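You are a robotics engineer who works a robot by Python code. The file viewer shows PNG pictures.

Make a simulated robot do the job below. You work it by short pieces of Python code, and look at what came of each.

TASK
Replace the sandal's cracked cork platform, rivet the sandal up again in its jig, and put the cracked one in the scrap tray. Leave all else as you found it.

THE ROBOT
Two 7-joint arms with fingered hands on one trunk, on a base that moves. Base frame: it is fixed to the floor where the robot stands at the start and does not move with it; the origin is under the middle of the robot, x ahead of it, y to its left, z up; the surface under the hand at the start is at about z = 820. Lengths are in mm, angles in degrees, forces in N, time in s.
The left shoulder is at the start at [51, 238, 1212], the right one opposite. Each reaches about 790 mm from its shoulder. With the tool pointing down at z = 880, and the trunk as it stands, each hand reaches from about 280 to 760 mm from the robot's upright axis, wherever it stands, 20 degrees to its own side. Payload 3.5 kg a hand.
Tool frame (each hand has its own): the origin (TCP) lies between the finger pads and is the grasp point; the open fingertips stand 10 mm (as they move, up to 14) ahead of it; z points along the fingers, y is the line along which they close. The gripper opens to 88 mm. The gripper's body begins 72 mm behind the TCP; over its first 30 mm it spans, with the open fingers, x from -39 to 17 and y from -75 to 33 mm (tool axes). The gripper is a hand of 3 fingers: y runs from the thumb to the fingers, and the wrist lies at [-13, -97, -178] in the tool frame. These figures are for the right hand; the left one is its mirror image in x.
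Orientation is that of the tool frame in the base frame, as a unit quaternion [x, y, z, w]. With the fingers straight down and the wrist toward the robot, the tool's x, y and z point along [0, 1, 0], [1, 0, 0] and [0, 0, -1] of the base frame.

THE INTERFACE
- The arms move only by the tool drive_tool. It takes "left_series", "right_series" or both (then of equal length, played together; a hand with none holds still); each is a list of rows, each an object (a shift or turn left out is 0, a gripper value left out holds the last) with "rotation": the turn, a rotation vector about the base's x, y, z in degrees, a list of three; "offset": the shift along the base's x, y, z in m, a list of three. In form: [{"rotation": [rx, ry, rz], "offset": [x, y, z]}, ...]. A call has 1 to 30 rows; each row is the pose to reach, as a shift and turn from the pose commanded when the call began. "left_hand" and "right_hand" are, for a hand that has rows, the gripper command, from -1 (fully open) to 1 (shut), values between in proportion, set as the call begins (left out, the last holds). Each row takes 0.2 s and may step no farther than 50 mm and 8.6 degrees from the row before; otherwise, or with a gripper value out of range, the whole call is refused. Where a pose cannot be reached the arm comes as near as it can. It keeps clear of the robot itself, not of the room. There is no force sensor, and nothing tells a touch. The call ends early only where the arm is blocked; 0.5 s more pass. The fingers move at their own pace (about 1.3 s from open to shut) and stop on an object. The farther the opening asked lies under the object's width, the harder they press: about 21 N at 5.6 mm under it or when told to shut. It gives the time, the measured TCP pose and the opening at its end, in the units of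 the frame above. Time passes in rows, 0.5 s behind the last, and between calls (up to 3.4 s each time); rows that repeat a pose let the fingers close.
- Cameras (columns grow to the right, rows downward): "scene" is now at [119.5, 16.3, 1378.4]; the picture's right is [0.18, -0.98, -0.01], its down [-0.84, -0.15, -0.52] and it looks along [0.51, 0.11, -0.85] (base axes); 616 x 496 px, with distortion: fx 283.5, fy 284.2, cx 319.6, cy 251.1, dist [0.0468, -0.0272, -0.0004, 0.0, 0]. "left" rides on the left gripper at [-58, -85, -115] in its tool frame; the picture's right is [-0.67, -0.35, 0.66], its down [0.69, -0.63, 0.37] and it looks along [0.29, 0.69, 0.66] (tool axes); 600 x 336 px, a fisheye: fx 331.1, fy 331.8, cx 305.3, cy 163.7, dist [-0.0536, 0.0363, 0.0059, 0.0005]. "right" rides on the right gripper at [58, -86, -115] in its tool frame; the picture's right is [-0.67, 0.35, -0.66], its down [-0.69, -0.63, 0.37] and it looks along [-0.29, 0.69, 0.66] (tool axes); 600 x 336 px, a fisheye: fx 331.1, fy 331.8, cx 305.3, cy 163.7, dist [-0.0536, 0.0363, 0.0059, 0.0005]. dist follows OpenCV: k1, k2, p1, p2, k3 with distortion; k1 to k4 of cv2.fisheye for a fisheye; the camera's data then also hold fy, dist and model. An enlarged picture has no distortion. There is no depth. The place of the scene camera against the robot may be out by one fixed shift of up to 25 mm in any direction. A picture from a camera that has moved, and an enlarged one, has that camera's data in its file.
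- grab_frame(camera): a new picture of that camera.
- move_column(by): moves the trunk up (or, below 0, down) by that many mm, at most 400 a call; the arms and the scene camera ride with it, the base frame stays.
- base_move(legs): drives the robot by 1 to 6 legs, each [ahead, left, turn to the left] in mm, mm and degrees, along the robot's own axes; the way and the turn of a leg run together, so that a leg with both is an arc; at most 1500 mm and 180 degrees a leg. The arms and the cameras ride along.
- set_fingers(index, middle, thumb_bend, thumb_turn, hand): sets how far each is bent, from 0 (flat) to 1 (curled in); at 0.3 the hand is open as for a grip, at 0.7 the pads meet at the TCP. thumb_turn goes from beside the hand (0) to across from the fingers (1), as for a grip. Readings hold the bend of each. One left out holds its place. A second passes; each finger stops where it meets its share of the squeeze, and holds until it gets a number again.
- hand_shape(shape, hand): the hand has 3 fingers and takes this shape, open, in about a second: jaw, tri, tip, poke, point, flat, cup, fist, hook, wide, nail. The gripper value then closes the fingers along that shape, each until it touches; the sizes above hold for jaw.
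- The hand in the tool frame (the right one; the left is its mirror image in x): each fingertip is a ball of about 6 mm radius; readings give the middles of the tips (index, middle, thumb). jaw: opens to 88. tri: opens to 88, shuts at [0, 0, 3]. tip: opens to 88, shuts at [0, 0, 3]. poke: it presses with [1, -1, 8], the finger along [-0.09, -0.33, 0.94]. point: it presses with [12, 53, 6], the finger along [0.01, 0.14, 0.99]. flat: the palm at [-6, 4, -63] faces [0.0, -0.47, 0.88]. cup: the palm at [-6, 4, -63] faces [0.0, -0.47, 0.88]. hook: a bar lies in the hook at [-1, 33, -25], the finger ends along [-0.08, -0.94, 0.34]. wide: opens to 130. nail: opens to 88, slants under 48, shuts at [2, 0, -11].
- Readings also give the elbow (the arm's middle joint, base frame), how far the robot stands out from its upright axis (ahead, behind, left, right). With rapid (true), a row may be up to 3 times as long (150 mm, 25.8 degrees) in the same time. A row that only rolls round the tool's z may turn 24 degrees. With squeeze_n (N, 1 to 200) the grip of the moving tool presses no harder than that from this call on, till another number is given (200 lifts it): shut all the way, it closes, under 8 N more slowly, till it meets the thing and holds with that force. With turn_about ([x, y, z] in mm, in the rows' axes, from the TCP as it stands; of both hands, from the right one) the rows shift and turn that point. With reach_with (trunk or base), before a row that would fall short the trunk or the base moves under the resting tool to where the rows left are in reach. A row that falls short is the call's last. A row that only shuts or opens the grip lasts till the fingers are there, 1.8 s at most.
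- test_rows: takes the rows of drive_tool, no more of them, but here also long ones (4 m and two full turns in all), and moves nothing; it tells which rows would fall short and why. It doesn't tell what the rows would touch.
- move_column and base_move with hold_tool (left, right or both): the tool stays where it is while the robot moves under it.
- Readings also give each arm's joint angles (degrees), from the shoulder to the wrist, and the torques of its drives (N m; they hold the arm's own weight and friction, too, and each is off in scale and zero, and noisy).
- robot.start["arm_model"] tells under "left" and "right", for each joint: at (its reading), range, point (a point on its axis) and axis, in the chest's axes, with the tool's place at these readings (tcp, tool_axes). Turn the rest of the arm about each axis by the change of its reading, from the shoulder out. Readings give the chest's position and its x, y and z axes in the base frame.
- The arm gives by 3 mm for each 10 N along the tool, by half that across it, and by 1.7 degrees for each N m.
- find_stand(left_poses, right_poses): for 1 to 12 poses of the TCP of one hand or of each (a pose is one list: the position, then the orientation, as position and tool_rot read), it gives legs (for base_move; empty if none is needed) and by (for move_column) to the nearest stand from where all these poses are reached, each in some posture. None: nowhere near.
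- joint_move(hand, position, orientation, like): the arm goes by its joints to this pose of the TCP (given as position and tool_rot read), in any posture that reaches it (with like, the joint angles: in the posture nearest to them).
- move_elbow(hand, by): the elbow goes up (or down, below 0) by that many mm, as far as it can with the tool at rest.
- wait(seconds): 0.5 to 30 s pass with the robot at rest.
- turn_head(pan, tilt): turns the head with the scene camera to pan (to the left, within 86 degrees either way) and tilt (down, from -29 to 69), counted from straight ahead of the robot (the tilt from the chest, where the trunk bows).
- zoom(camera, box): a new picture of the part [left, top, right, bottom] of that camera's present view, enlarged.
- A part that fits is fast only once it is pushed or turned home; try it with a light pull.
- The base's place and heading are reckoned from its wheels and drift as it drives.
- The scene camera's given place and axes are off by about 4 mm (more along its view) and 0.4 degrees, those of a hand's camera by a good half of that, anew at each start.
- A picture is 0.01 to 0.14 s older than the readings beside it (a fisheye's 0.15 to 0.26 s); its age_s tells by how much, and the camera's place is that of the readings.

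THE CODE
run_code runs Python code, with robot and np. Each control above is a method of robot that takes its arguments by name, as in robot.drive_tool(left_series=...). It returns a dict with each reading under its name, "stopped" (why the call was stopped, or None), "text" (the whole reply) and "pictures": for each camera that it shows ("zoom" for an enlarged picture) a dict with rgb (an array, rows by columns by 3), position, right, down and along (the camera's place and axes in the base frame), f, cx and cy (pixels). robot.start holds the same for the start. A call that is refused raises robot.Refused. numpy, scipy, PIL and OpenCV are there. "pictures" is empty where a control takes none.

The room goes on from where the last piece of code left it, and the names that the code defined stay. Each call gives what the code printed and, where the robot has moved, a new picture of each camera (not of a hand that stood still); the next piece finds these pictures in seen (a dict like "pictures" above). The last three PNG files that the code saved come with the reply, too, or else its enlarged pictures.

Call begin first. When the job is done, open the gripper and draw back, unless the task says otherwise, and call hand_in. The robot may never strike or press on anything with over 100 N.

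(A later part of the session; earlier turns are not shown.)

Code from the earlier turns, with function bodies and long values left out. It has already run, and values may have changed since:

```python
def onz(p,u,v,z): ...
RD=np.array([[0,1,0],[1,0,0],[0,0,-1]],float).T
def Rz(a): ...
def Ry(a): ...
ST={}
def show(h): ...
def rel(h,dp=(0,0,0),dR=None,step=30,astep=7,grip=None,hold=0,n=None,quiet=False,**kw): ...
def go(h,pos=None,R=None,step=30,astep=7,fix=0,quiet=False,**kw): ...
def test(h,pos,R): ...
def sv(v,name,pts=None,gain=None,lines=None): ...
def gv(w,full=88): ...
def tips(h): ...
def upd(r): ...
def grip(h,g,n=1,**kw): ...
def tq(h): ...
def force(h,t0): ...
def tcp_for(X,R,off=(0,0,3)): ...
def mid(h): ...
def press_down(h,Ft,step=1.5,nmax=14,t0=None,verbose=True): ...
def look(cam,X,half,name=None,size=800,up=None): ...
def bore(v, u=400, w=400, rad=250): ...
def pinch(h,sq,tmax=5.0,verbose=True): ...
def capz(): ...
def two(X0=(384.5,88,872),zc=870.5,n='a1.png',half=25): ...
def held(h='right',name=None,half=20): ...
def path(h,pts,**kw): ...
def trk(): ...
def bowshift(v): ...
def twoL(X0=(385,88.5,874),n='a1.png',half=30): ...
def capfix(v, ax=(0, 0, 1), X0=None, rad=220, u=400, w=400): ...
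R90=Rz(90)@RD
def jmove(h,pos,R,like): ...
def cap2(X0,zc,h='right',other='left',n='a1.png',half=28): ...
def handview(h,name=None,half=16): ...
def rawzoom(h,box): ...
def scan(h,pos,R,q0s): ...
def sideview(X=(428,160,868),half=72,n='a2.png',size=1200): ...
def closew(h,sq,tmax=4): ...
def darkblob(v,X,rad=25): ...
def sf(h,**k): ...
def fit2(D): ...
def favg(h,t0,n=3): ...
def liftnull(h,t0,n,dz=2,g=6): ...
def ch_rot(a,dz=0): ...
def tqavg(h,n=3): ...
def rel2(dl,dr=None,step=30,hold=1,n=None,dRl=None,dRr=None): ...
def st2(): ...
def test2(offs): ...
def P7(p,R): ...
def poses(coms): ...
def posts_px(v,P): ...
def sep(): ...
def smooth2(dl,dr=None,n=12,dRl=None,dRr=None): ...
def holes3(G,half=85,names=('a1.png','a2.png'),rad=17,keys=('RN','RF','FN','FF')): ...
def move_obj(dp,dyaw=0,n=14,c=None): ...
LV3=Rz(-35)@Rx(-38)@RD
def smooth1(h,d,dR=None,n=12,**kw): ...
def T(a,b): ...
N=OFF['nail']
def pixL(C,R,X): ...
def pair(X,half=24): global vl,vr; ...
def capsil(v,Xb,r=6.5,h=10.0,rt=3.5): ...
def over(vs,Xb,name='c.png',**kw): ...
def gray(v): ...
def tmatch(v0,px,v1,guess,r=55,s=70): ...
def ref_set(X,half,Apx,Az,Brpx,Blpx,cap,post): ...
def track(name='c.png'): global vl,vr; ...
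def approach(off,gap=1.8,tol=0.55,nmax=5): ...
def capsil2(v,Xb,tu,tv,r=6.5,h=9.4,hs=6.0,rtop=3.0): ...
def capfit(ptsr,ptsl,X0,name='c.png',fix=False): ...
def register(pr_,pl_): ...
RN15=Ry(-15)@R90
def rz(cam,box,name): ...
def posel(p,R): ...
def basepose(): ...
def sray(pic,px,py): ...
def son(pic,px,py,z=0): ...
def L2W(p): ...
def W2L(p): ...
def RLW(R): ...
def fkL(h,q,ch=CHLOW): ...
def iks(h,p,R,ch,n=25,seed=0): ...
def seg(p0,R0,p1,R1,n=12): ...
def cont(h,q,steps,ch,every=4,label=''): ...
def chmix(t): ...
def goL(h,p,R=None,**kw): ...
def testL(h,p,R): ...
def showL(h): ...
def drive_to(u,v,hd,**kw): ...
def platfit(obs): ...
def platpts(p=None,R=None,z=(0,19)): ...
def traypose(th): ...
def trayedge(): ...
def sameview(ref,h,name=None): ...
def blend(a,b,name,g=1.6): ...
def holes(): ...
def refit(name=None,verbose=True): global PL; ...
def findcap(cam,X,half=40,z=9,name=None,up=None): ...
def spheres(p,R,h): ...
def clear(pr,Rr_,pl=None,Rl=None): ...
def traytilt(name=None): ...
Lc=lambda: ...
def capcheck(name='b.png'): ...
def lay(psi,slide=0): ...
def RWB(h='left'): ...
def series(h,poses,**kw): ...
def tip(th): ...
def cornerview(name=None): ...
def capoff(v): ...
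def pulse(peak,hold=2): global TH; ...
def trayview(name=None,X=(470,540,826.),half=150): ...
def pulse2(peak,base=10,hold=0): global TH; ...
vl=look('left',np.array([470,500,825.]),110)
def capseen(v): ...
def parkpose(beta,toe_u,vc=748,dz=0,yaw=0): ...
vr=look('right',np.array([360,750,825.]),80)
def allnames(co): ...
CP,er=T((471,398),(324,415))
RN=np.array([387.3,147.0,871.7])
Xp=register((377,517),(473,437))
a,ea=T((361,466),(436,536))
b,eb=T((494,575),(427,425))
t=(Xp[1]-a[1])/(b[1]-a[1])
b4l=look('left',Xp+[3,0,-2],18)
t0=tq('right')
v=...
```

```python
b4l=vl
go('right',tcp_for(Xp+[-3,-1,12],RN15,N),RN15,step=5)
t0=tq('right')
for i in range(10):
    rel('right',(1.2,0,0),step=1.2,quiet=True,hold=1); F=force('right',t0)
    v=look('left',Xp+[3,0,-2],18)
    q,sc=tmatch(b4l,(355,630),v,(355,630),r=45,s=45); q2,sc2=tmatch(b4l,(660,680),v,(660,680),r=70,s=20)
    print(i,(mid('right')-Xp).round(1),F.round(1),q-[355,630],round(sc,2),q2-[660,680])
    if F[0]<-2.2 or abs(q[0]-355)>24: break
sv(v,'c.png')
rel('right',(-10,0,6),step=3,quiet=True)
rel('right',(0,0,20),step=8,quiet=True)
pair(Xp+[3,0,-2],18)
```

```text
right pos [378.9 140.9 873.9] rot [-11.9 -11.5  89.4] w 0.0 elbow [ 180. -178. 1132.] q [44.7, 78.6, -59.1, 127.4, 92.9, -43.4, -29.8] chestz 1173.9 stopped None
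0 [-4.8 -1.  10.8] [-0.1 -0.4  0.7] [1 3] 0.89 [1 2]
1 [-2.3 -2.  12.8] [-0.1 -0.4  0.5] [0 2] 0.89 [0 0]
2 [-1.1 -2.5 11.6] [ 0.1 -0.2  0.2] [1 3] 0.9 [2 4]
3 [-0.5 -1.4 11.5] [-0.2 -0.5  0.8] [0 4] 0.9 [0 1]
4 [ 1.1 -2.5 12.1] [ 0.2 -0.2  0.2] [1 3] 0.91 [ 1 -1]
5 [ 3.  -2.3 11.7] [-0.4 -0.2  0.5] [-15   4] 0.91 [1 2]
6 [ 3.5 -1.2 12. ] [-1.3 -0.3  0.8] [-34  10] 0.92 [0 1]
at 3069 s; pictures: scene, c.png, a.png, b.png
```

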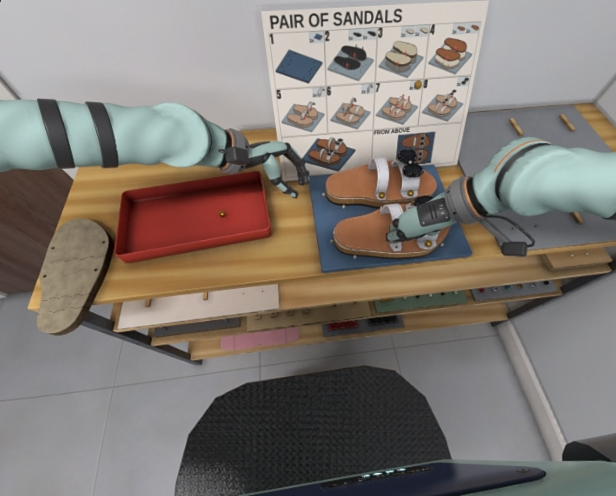

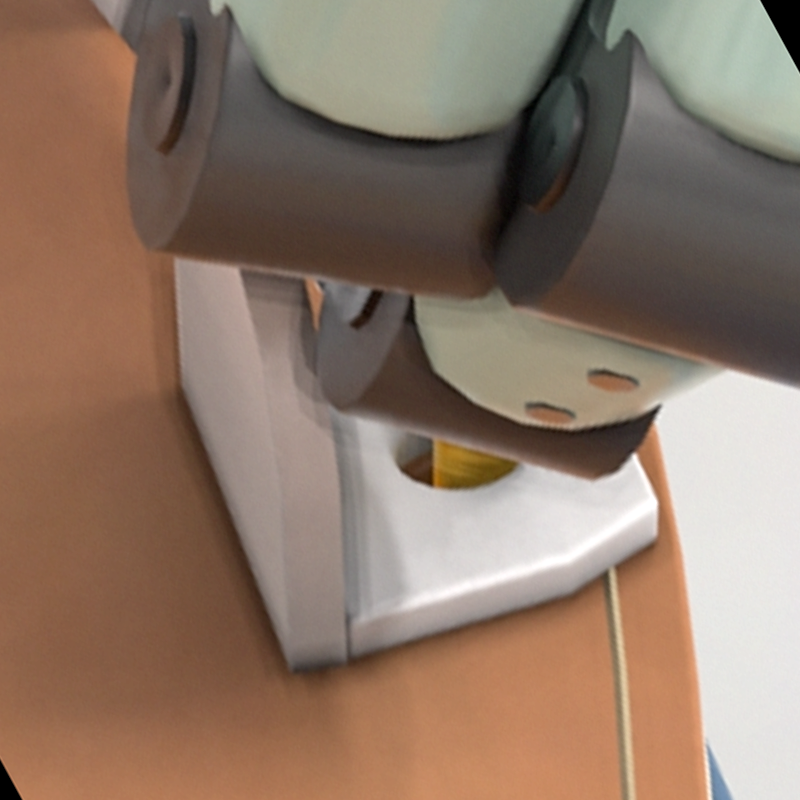

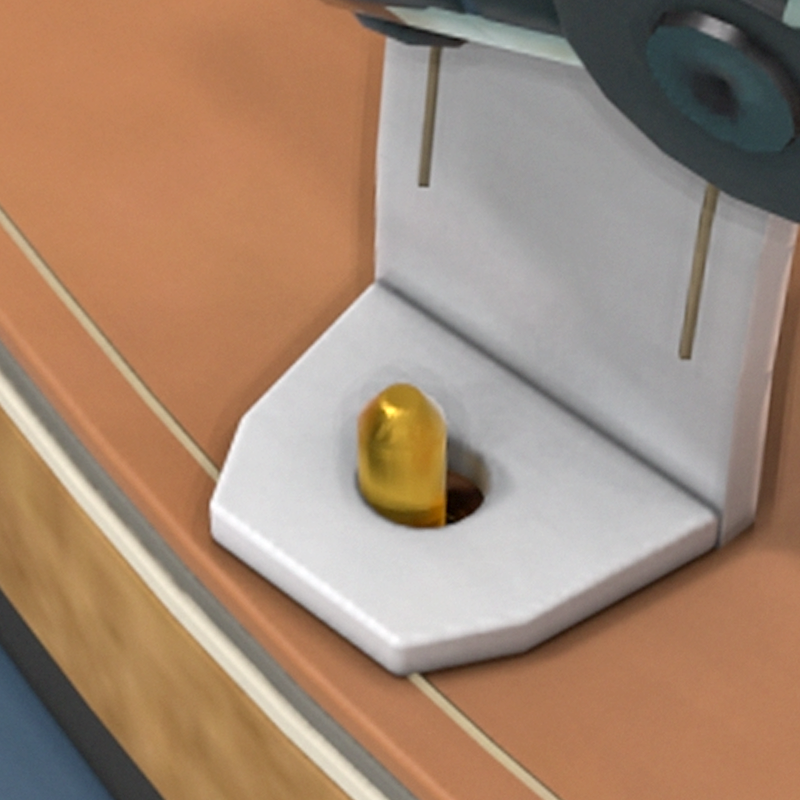

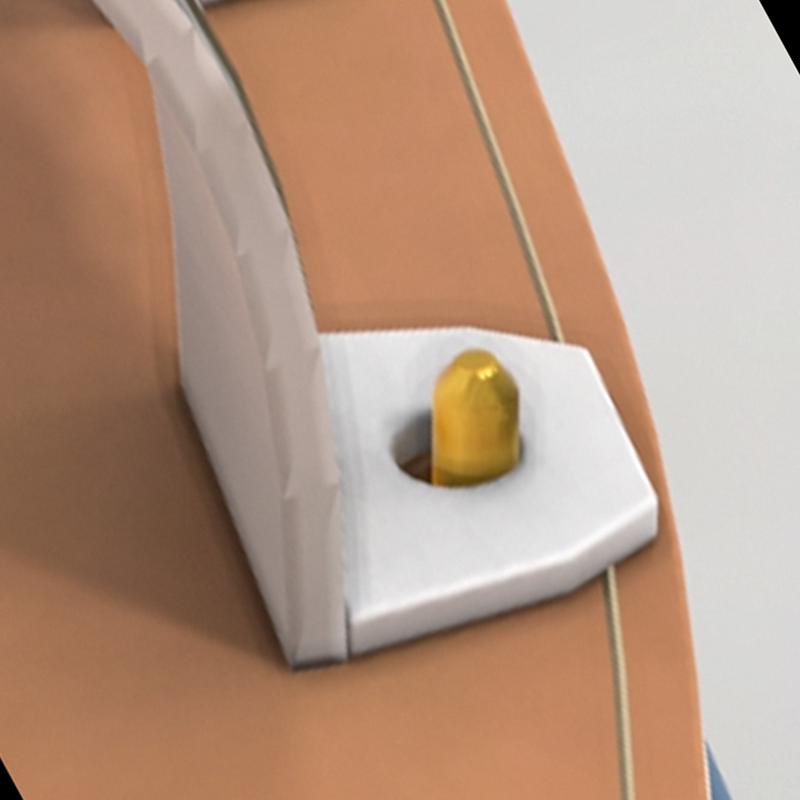

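```python
rel('right',(0,0,55),step=15,quiet=True)
grip('right',gv(26),n=1,squeeze_n=5)
go('left',np.array([510,450,985.]),LV3,step=25,quiet=True)
go('left',np.array([570,650,915.]),Rz(-70)@RD,step=25,astep=6)
go('right',tcp_for([500,400,950],RN15,N),RN15,step=25)
go('right',tcp_for([523,473,852],RN15,N),RN15,step=15)
pair([525,474,838],35); print(mid('right'))
```

```text
grip 0.409 w 25.8 [0.7, 0.93, 0.5, 1.0] [[0.4, 19.3, -9.9], [-7.7, -2.5, -41.2], [1.5, -19.5, -11.8]] [377.1 141.  955.3]
left pos [570.1 648.  916. ] rot [ -0.1   0.1 -70.3] w 21.9 elbow [ 271.  789. 1150.] q [68.1, 65.5, -67.5, 66.7, 143.8, -71.3, -47.9] chestz 1175.2 stopped None
right pos [504.8 400.4 940.6] rot [-11.5 -11.6  89.7] w 25.8 elbow [ 349.   39. 1111.] q [77.3, 30.5, -65.7, 89.3, 92.4, -61.8, -6.8] chestz 1175.1 stopped None
right pos [526.3 471.5 843.2] rot [-12.  -11.6  89.4] w 25.8 elbow [ 335.  134. 1064.] q [73.5, 10.5, -68.0, 61.4, 86.4, -52.1, -21.2] chestz 1175.2 stopped None
[521.29 471.71 853.33]
at 3083 s; pictures: scene, right, left, a.png, b.png
```

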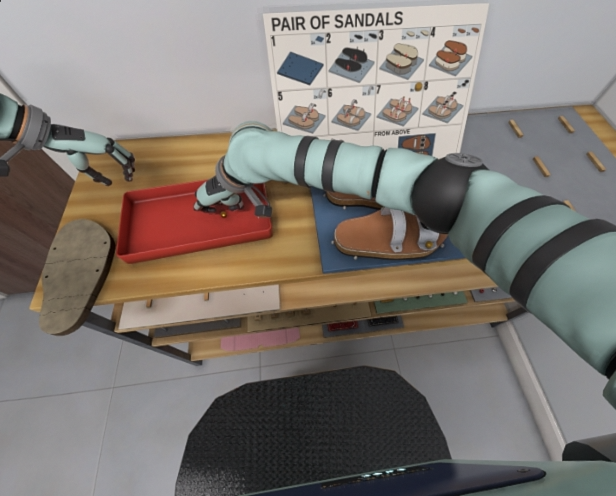

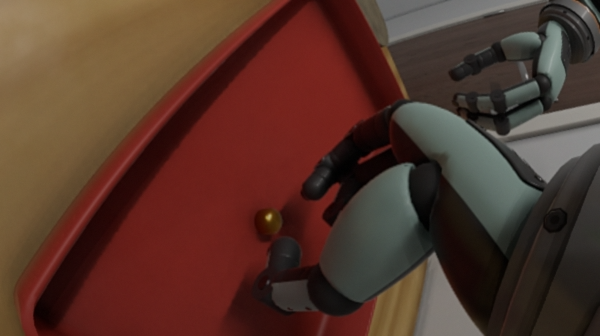

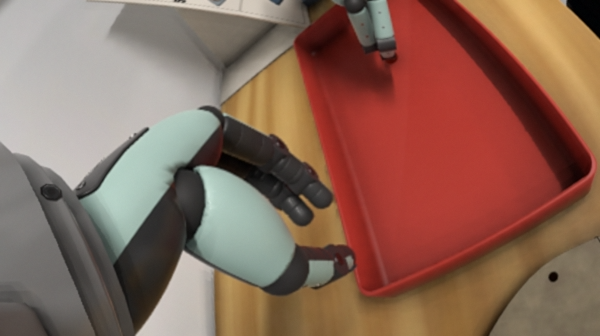

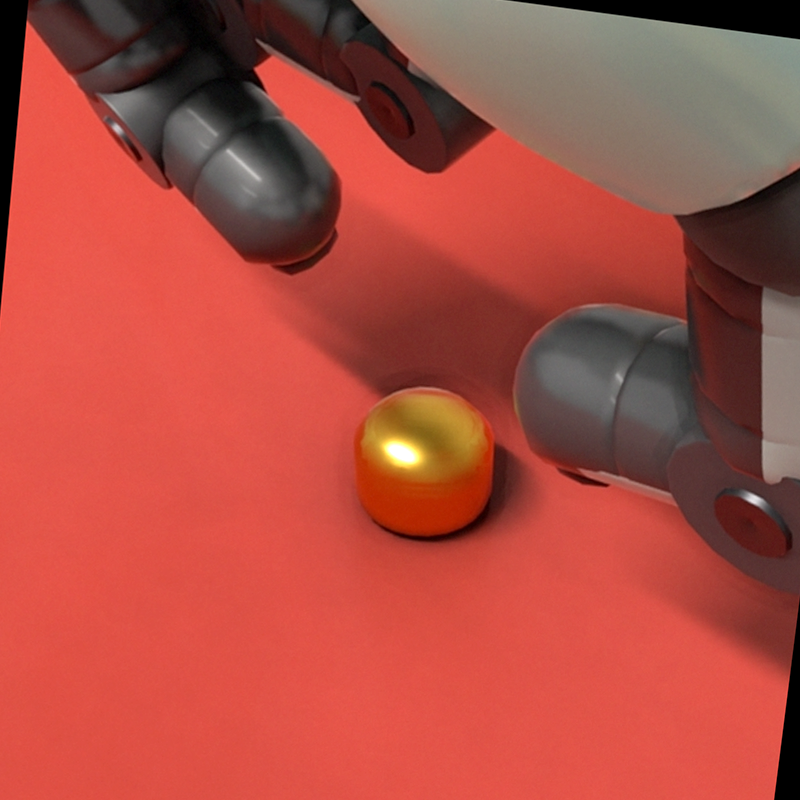

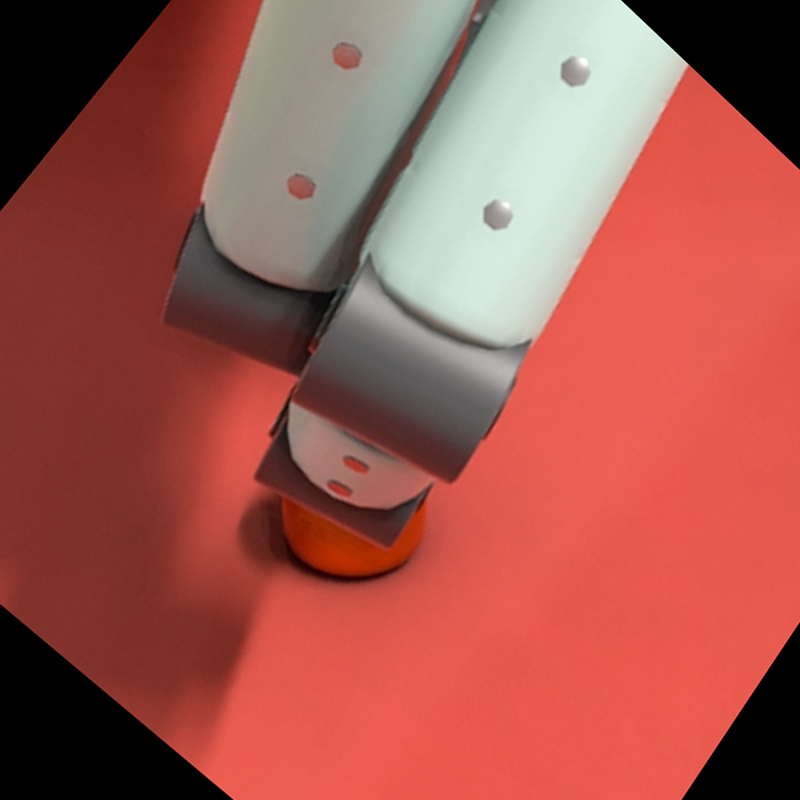

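```python
X=onz(vr,424,462,827.5); print(X, T((424,462),(354,500)))
m=mid('right')
smooth1('right',[X[0]-1.2-m[0],X[1]-m[1],834.5-m[2]],n=7)
t0=tq('right')
press_down('right',3.0,step=1.2,nmax=8,t0=t0)
vr=look('right',mid('right')-[0,0,2],28); sv(vr,'a.png',pts=list(tips('right')[[0,2]])+[mid('right'),X]); print(mid('right')-X)
```

```text
[528.97 474.91 827.5 ] (array([529.1 , 475.25, 827.04]), array([0.18, 0.18]))
right pos [533.4 475.  823. ] rot [-12.  -11.6  89.4] w 25.8 elbow [ 334.  146. 1054.] q [72.3, 7.6, -67.4, 55.3, 87.2, -50.2, -26.8] chestz 1175.1 stopped None
  right 0 [534.2 475.2 823.4] [-0.  -0.4  0.3]
  right 1 [533.7 474.2 820.8] [0.2 0.1 0.1]
  right 2 [533.7 473.8 820.5] [0.  0.  1.1]
  right 3 [533.9 473.3 819.5] [-0.2 -0.5  3.9]
[-0.31 -1.55  2.12]
at 3088 s; pictures: scene, right, a.png
```

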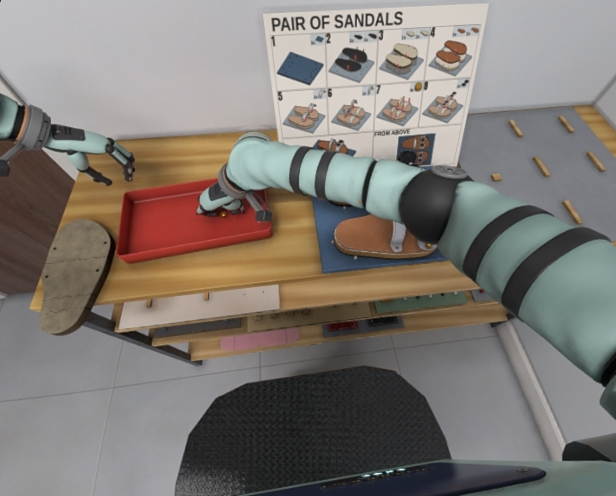

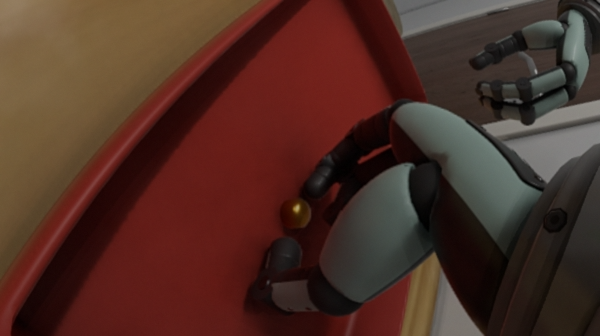

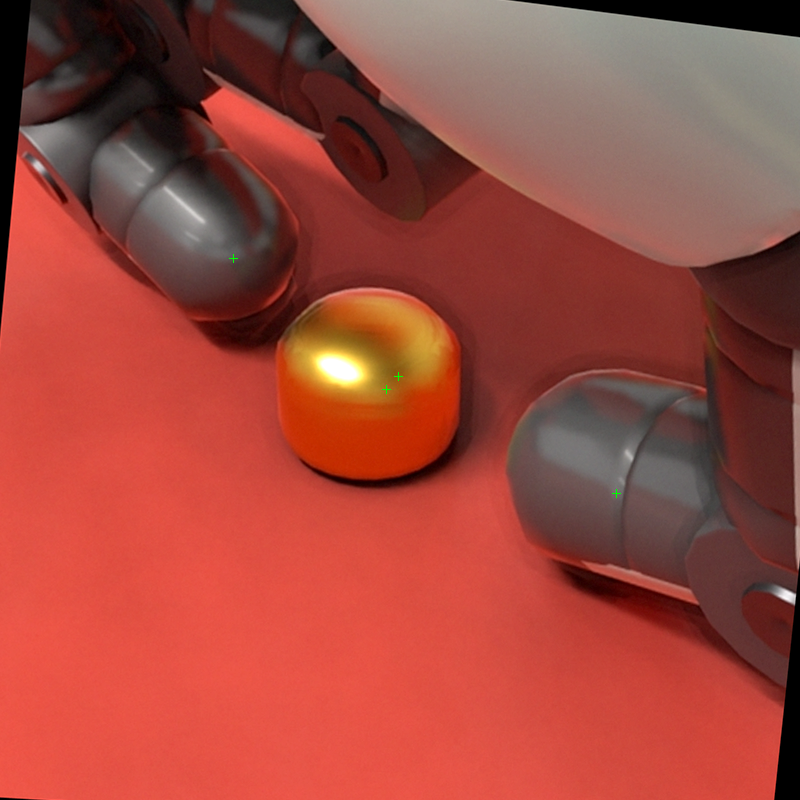

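```python
X=onz(vr,369,385,827.5); d=X-mid('right'); print(d)
rel('right',[0,0,2.5],n=2,quiet=True)
d=X-mid('right')
rel('right',[d[0]-1.2,d[1]-0.5,0],n=2,quiet=True)
press_down('right',3.0,step=1.3,nmax=6,t0=t0)
vr=look('right',mid('right')-[0,0,2],28); sv(vr,'c.png',pts=[mid('right'),X]); print(X-mid('right'))
pinch('right',5)
vA=look('right',mid('right')-[0,0,2],20,'a.png')
rel('right',[0,0,9],step=3,grip=1,squeeze_n=1.0)
v1=look('right',mid('right')-[0,0,2],20,'b.png'); print(ST['right_fingertips'],ST['right_gripper_width'])
```

```text
[-0.22  2.68 -2.12]
  right 0 [532.2 475.7 821.6] [-0.3 -1.6  4.7]
[ 1.18  0.44 -3.72]
pinch [11.5, 9.6, 9.7] [[2.8, 9.4, -10.7], [-6.7, -2.9, -44.3], [2.2, -13.4, -12.1]]
right pos [533.  474.5 829.2] rot [-12.1 -11.8  89.3] w 7.9 elbow [ 331.  146. 1059.] q [72.7, 8.0, -67.2, 56.2, 87.1, -50.9, -25.8] chestz 1174.3 stopped None
[[3.0, 9.7, -9.6], [-6.8, -2.8, -42.4], [3.2, -14.0, -10.2]] 8.7
at 3095 s; pictures: scene, right, c.png, a.png, b.png
```

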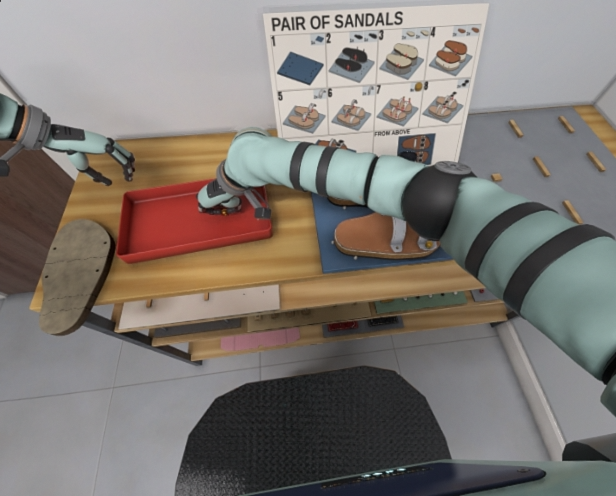

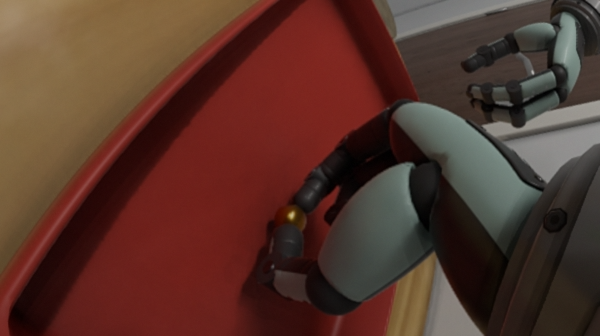

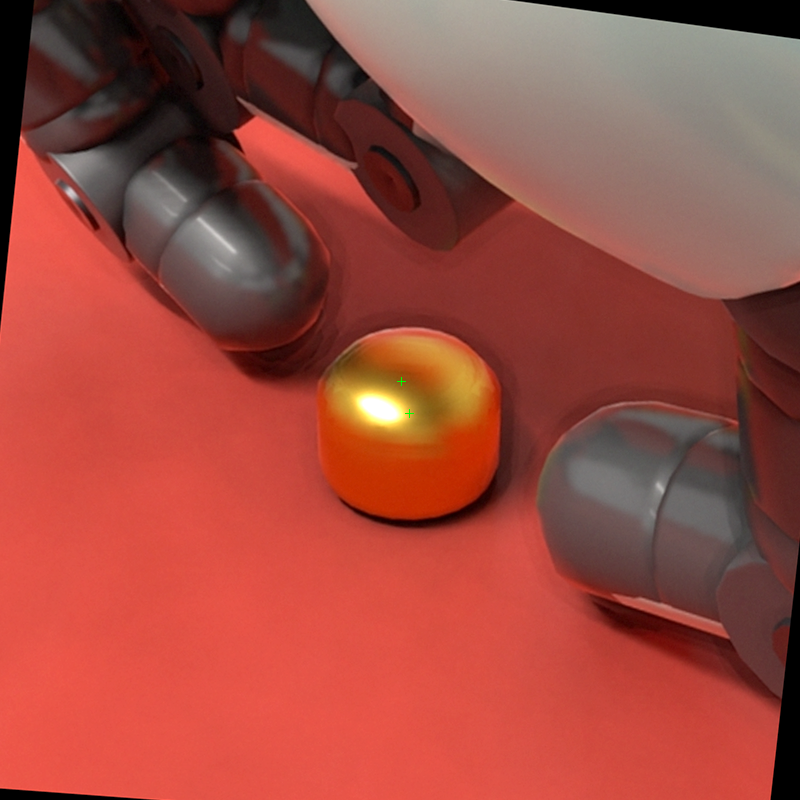

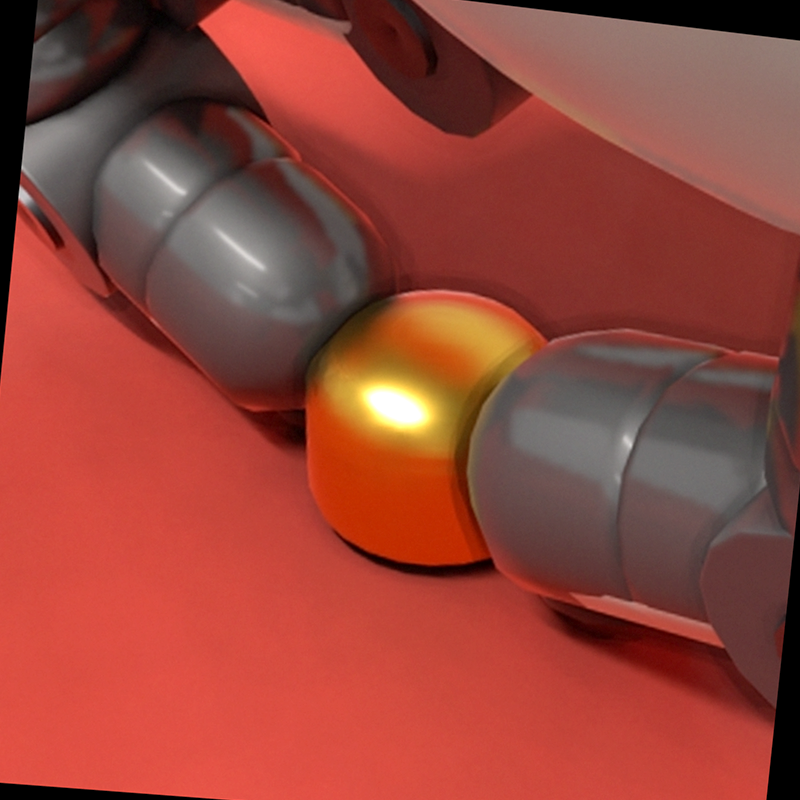

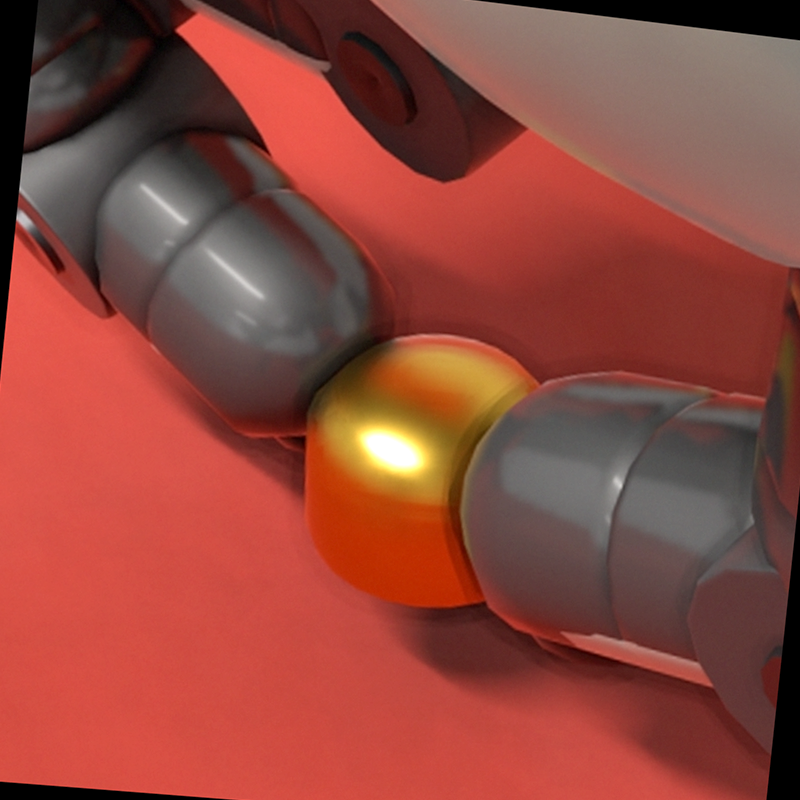

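```python
def creep(v0,name='b.png'):
    v=look('right',mid('right')-[0,0,2],20,name)
    a,s1=tmatch(v0,(400,460),v,(400,460),r=70,s=70); b,s2=tmatch(v0,(220,260),v,(220,260),r=70,s=70); c,s3=tmatch(v0,(620,480),v,(620,480),r=70,s=70)
    print('cap vs index',(a-[400,460])-(b-[220,260]),'vs thumb',(a-[400,460])-(c-[620,480]),np.round([s1,s2,s3],2),ST['right_fingertips']); return v
rel('right',[0,-20,2],n=1,quiet=True); rel('right',[0,20,0],n=1,quiet=True)
rel('right',[-20,0,6],n=1,quiet=True); rel('right',[20,0,-6],n=1,quiet=True)
creep(v1)
upd(robot.wait(seconds=10))
v2=creep(v1)
```

```text
cap vs index [2 0] vs thumb [-1  4] [1.   1.   0.99] [[3.0, 9.7, -9.6], [-6.8, -2.8, -42.4], [1.9, -14.1, -11.3]]
cap vs index [ 1 -1] vs thumb [0 5] [1.   1.   0.99] [[3.0, 9.7, -9.6], [-6.8, -2.8, -42.4], [1.9, -14.1, -11.3]]
at 3109 s; pictures: scene, b.png
```

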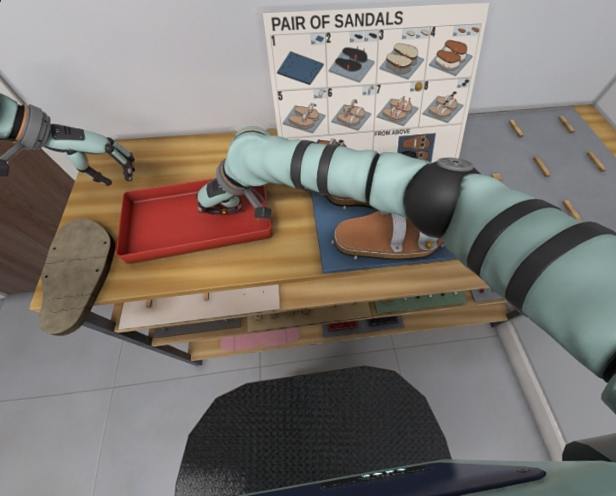

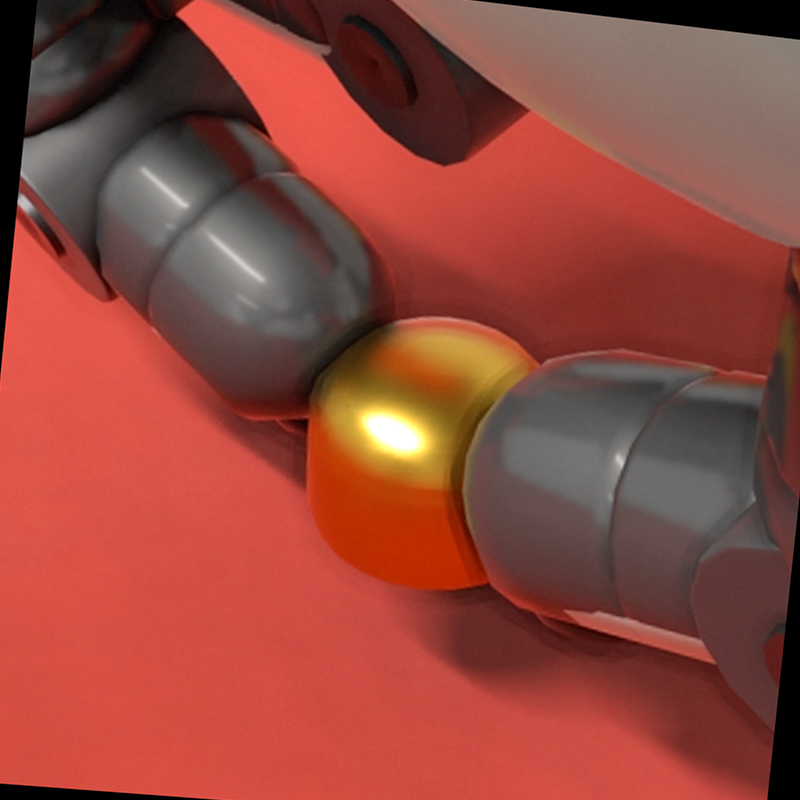

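```python
import io,contextlib
for i,d in enumerate(([0,60,8],[-30,-60,0],[30,50,10],[-20,-50,-10],[10,20,0],[10,-20,-8])):
    with contextlib.redirect_stdout(io.StringIO()): smooth1('right',d,n=10)
    v3=creep(v1)
show('right')
```

```text
cap vs index [  20 -102] vs thumb [140  30] [0.57 0.98 0.72] [[3.0, 2.8, -9.4], [-6.4, -3.8, -41.7], [1.4, -6.8, -10.9]]
cap vs index [ 46 -34] vs thumb [58  3] [0.43 0.82 0.68] [[3.0, 2.8, -9.4], [-6.4, -3.8, -41.7], [1.4, -6.8, -10.9]]
cap vs index [ 53 -28] vs thumb [62  9] [0.43 0.82 0.68] [[3.0, 2.8, -9.4], [-6.4, -3.8, -41.7], [1.4, -6.8, -10.9]]
cap vs index [  0 -95] vs thumb [66  5] [0.46 0.9  0.66] [[3.0, 2.8, -9.4], [-6.4, -3.8, -41.7], [1.4, -6.8, -10.9]]
cap vs index [-75 -87] vs thumb [ 17 -24] [0.73 0.83 0.96] [[3.0, 2.8, -9.4], [-6.4, -3.8, -41.7], [1.4, -6.8, -10.9]]
cap vs index [-69 -40] vs thumb [-53   0] [0.26 0.83 0.71] [[3.0, 2.8, -9.4], [-6.4, -3.8, -41.7], [1.4, -6.8, -10.9]]
right pos [533.8 476.6 831. ] rot [-12.  -11.7  89.2] w 0.3 elbow [ 341.  145. 1086.] q [78.7, 9.8, -78.6, 56.3, 95.4, -43.2, -26.0] chestz 1175.9 stopped None
at 3128 s; pictures: scene, right, b.png
```

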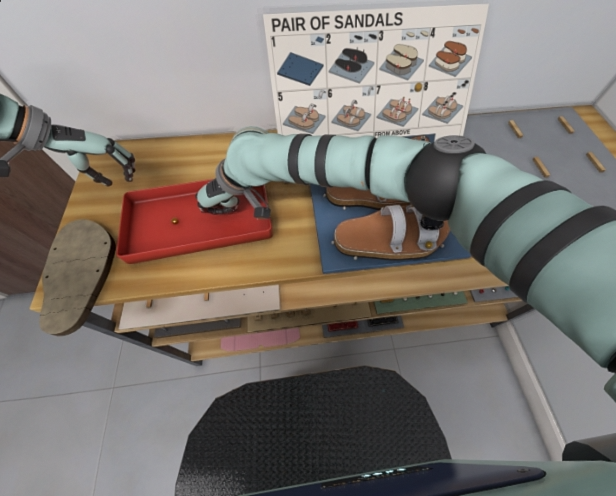

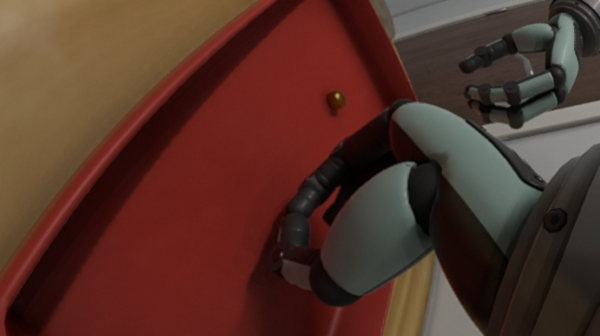

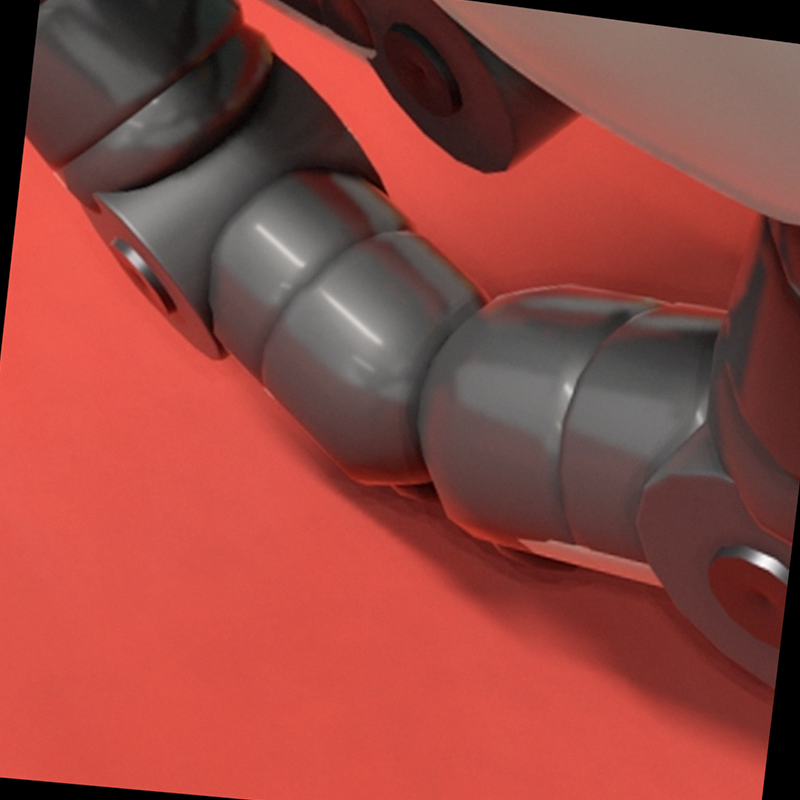

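```python
rel('right',[0,0,45],step=10,quiet=True)
grip('right',gv(26),n=1,squeeze_n=5)
s=look('scene',np.array([535,575,828.]),60,up=(1,0,0))
vl=look('left',np.array([535,575,828.]),45,'b.png'); vr=look('right',np.array([535,575,828.]),45,'a.png')
```

```text
grip 0.409 w 25.4 [0.7, 0.93, 0.5, 1.0] [[1.7, 18.3, -11.6], [-6.9, -4.2, -40.0], [1.4, -18.8, -10.9]] [534.4 475.1 878. ]
at 3132 s; pictures: scene, right, b.png, a.png
```

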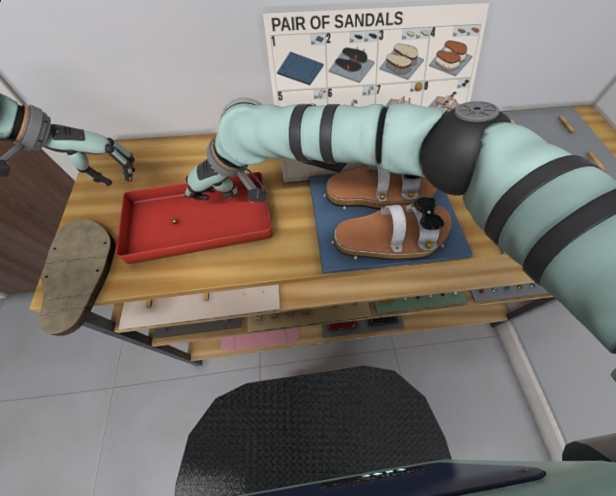

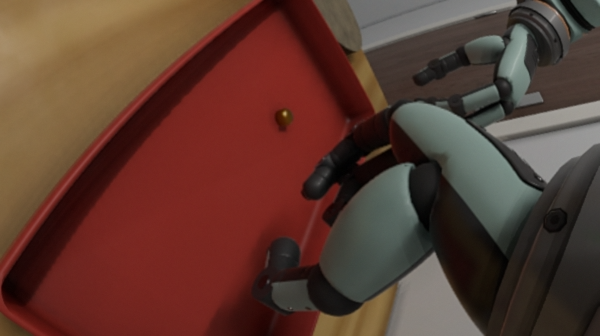

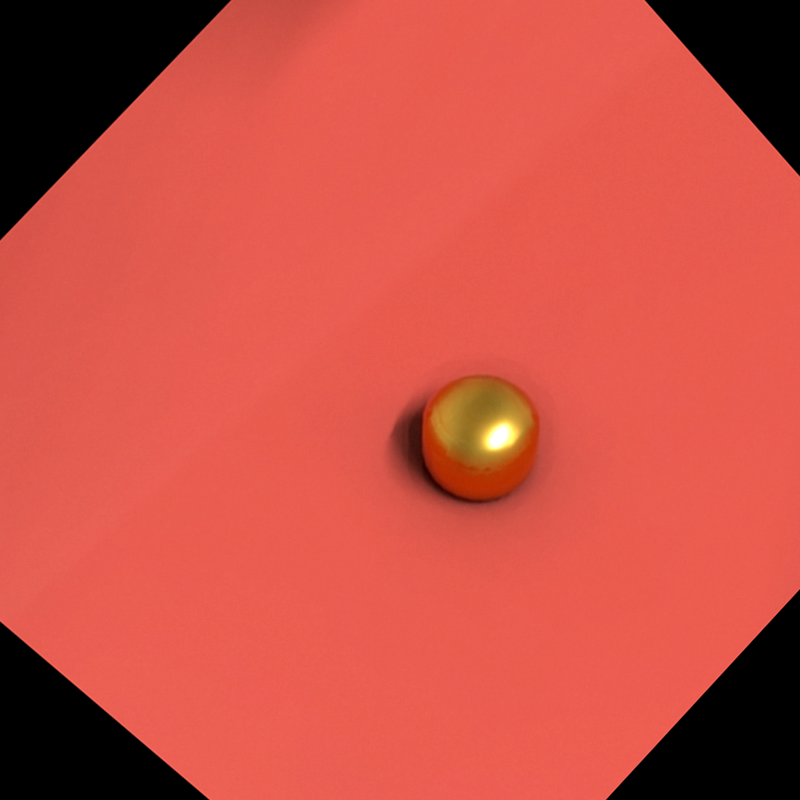

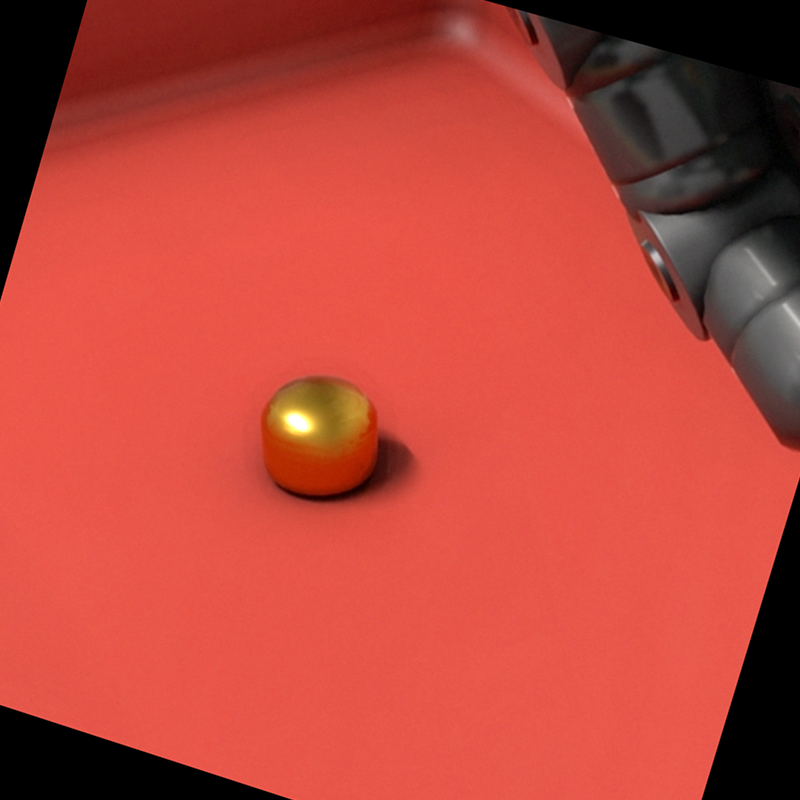

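```python
CP,er=T((320,437),(480,438)); print(CP,er)
rel('right',[0,0,30],step=15,quiet=True)
go('left',np.array([540,690,970.]),Rz(-70)@RD,step=20,quiet=True)
drive_to(10,500,0)
RN8=Ry(-8)@R90
go('right',tcp_for(CP+[-3,0,60],RN8,N),RN8,step=20)
go('right',tcp_for(CP+[-2,0,24],RN8,N),RN8,step=10)
vr=look('right',CP+[0,0,8],35,'a.png'); print(mid('right'))
```

```text
[525.31 575.31 825.56] [0.05 0.05]
base None [ 10.  495.4   0.3]
right pos [526.7 573.6 875.8] rot [-6.  -6.5 89.8] w 25.4 elbow [ 362.  232. 1111.] q [79.2, 24.8, -76.1, 73.3, 104.7, -51.5, -21.2] chestz 1176.1 stopped None
right pos [526.5 576.5 839. ] rot [-6.6 -6.1 89.9] w 25.4 elbow [ 358.  249. 1087.] q [75.8, 21.6, -76.5, 68.5, 102.7, -49.6, -25.1] chestz 1176.1 stopped None
[522.5  576.59 849.77]
at 3140 s; pictures: scene, right, left, a.png
```

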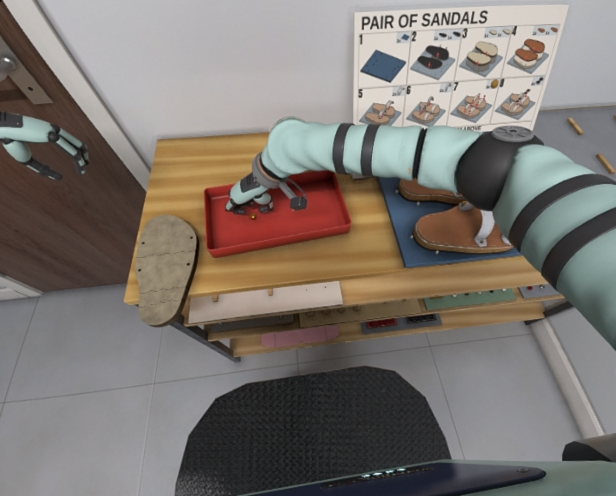

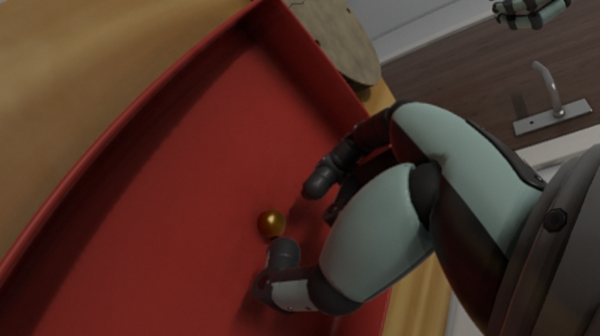

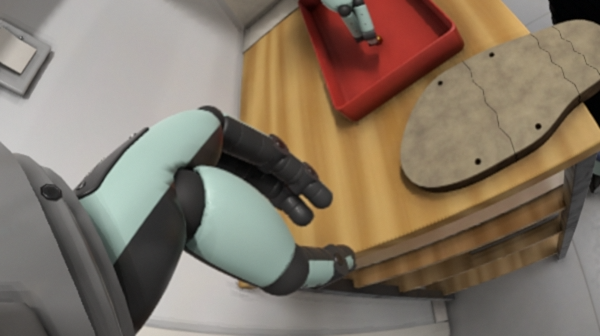

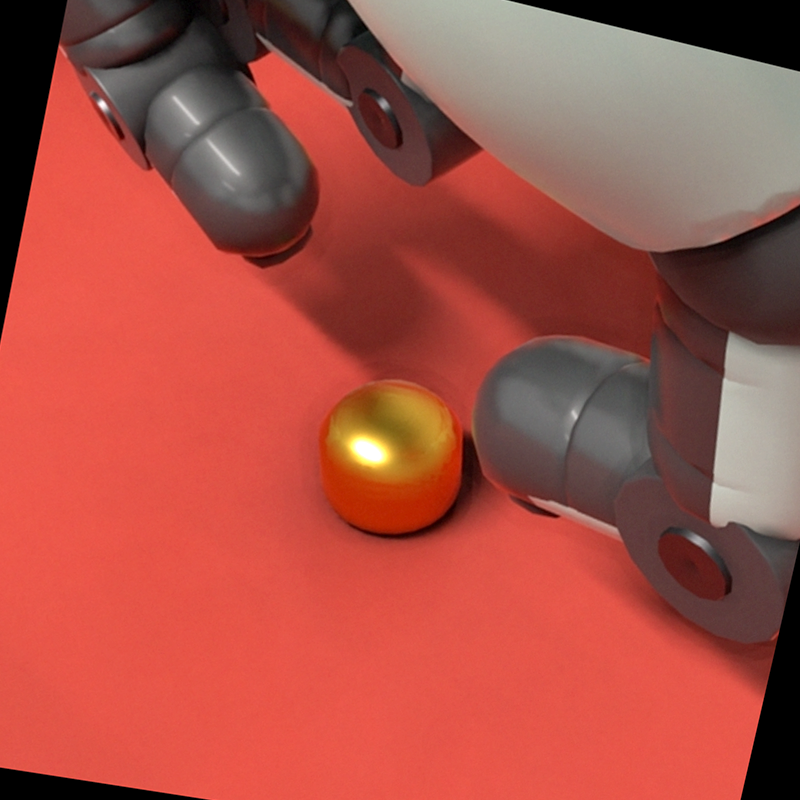

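```python
X=onz(vr,391,457,827.4); print(X)
m=mid('right')
smooth1('right',[X[0]-1.0-m[0],X[1]+0.5-m[1],835-m[2]],n=7)
t0=tq('right')
press_down('right',5.0,step=1.3,nmax=9,t0=t0)
vr=look('right',mid('right')-[0,0,2],28); sv(vr,'c.png',pts=[mid('right'),X]); print(X-mid('right'), ST['right_fingertips'])
```

```text
[523.99 574.94 827.4 ]
right pos [527.2 574.9 823.6] rot [-6.5 -6.2 89.9] w 25.4 elbow [ 353.  247. 1079.] q [74.3, 20.3, -76.4, 66.4, 102.3, -48.8, -27.2] chestz 1176.0 stopped None
  right 0 [526.4 575.4 821.9] [ 0.2  0.1 -0.1]
  right 1 [527.3 574.6 821.2] [0.2 0.  0.2]
  right 2 [525.9 574.4 821. ] [0.6 0.6 0.2]
  right 3 [526.  574.6 820.8] [ 0.5 -0.1  3.7]
  right 4 [526.2 575.  820.5] [ 0.1 -0.3  6. ]
[ 1.93  0.47 -3.88] [[1.1, 19.2, -11.0], [-6.9, -4.2, -40.0], [0.9, -19.6, -10.7]]
at 3145 s; pictures: scene, right, c.png
```

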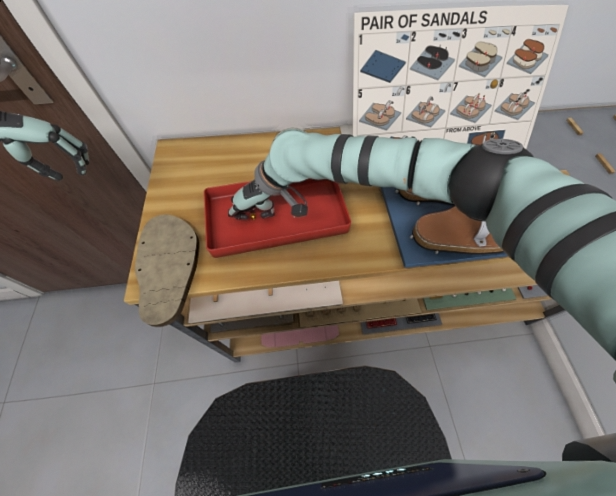

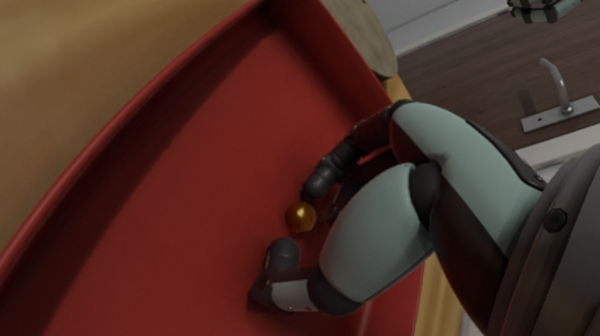

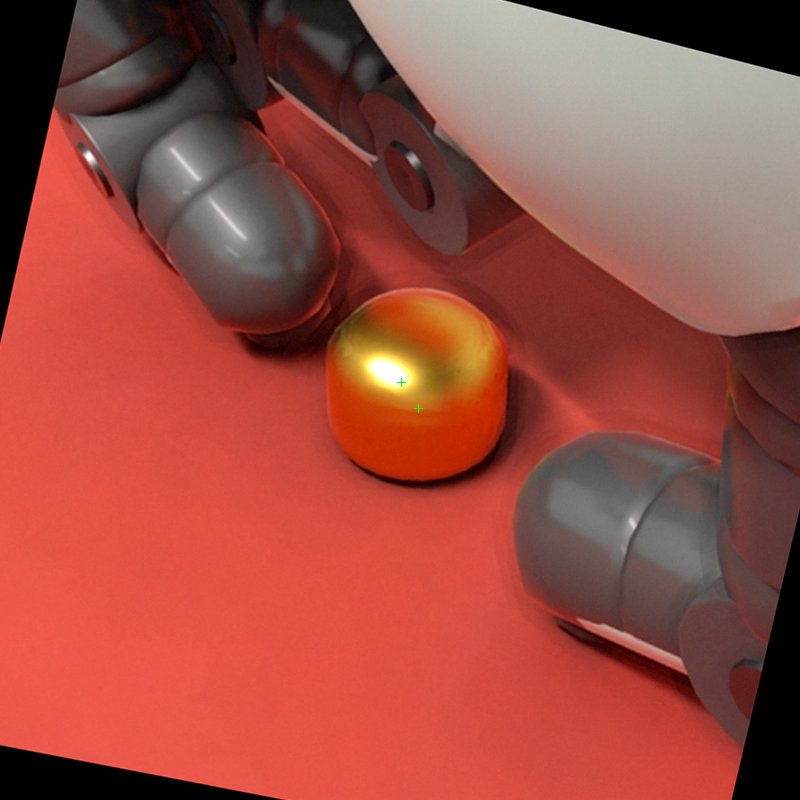

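```python
rel('right',[1.5,1.2,7],n=3,quiet=True)
rel('right',[0,0,-1.5],n=1,hold=1,quiet=True)
t0=tq('right')
press_down('right',5.0,step=1.5,nmax=9,t0=t0)
vr=look('right',mid('right')-[0,0,2],28); sv(vr,'c.png',pts=[mid('right'),X]); print(X-mid('right'), ST['right_fingertips'])
```

```text
right 0 [527.9 576.9 820.9] [ 0.  -0.4  0.3]
  right 1 [527.9 575.5 820.4] [ 0.3 -0.2  1.2]
  right 2 [528.1 575.8 820. ] [ 0.3 -0.8  4.7]
  right 3 [528.8 576.6 819. ] [ 0.4 -1.5  8.8]
[-0.84 -1.41 -2.37] [[2.2, 17.5, -10.9], [-6.9, -4.2, -40.0], [1.7, -20.8, -12.1]]
at 3150 s; pictures: scene, c.png
```

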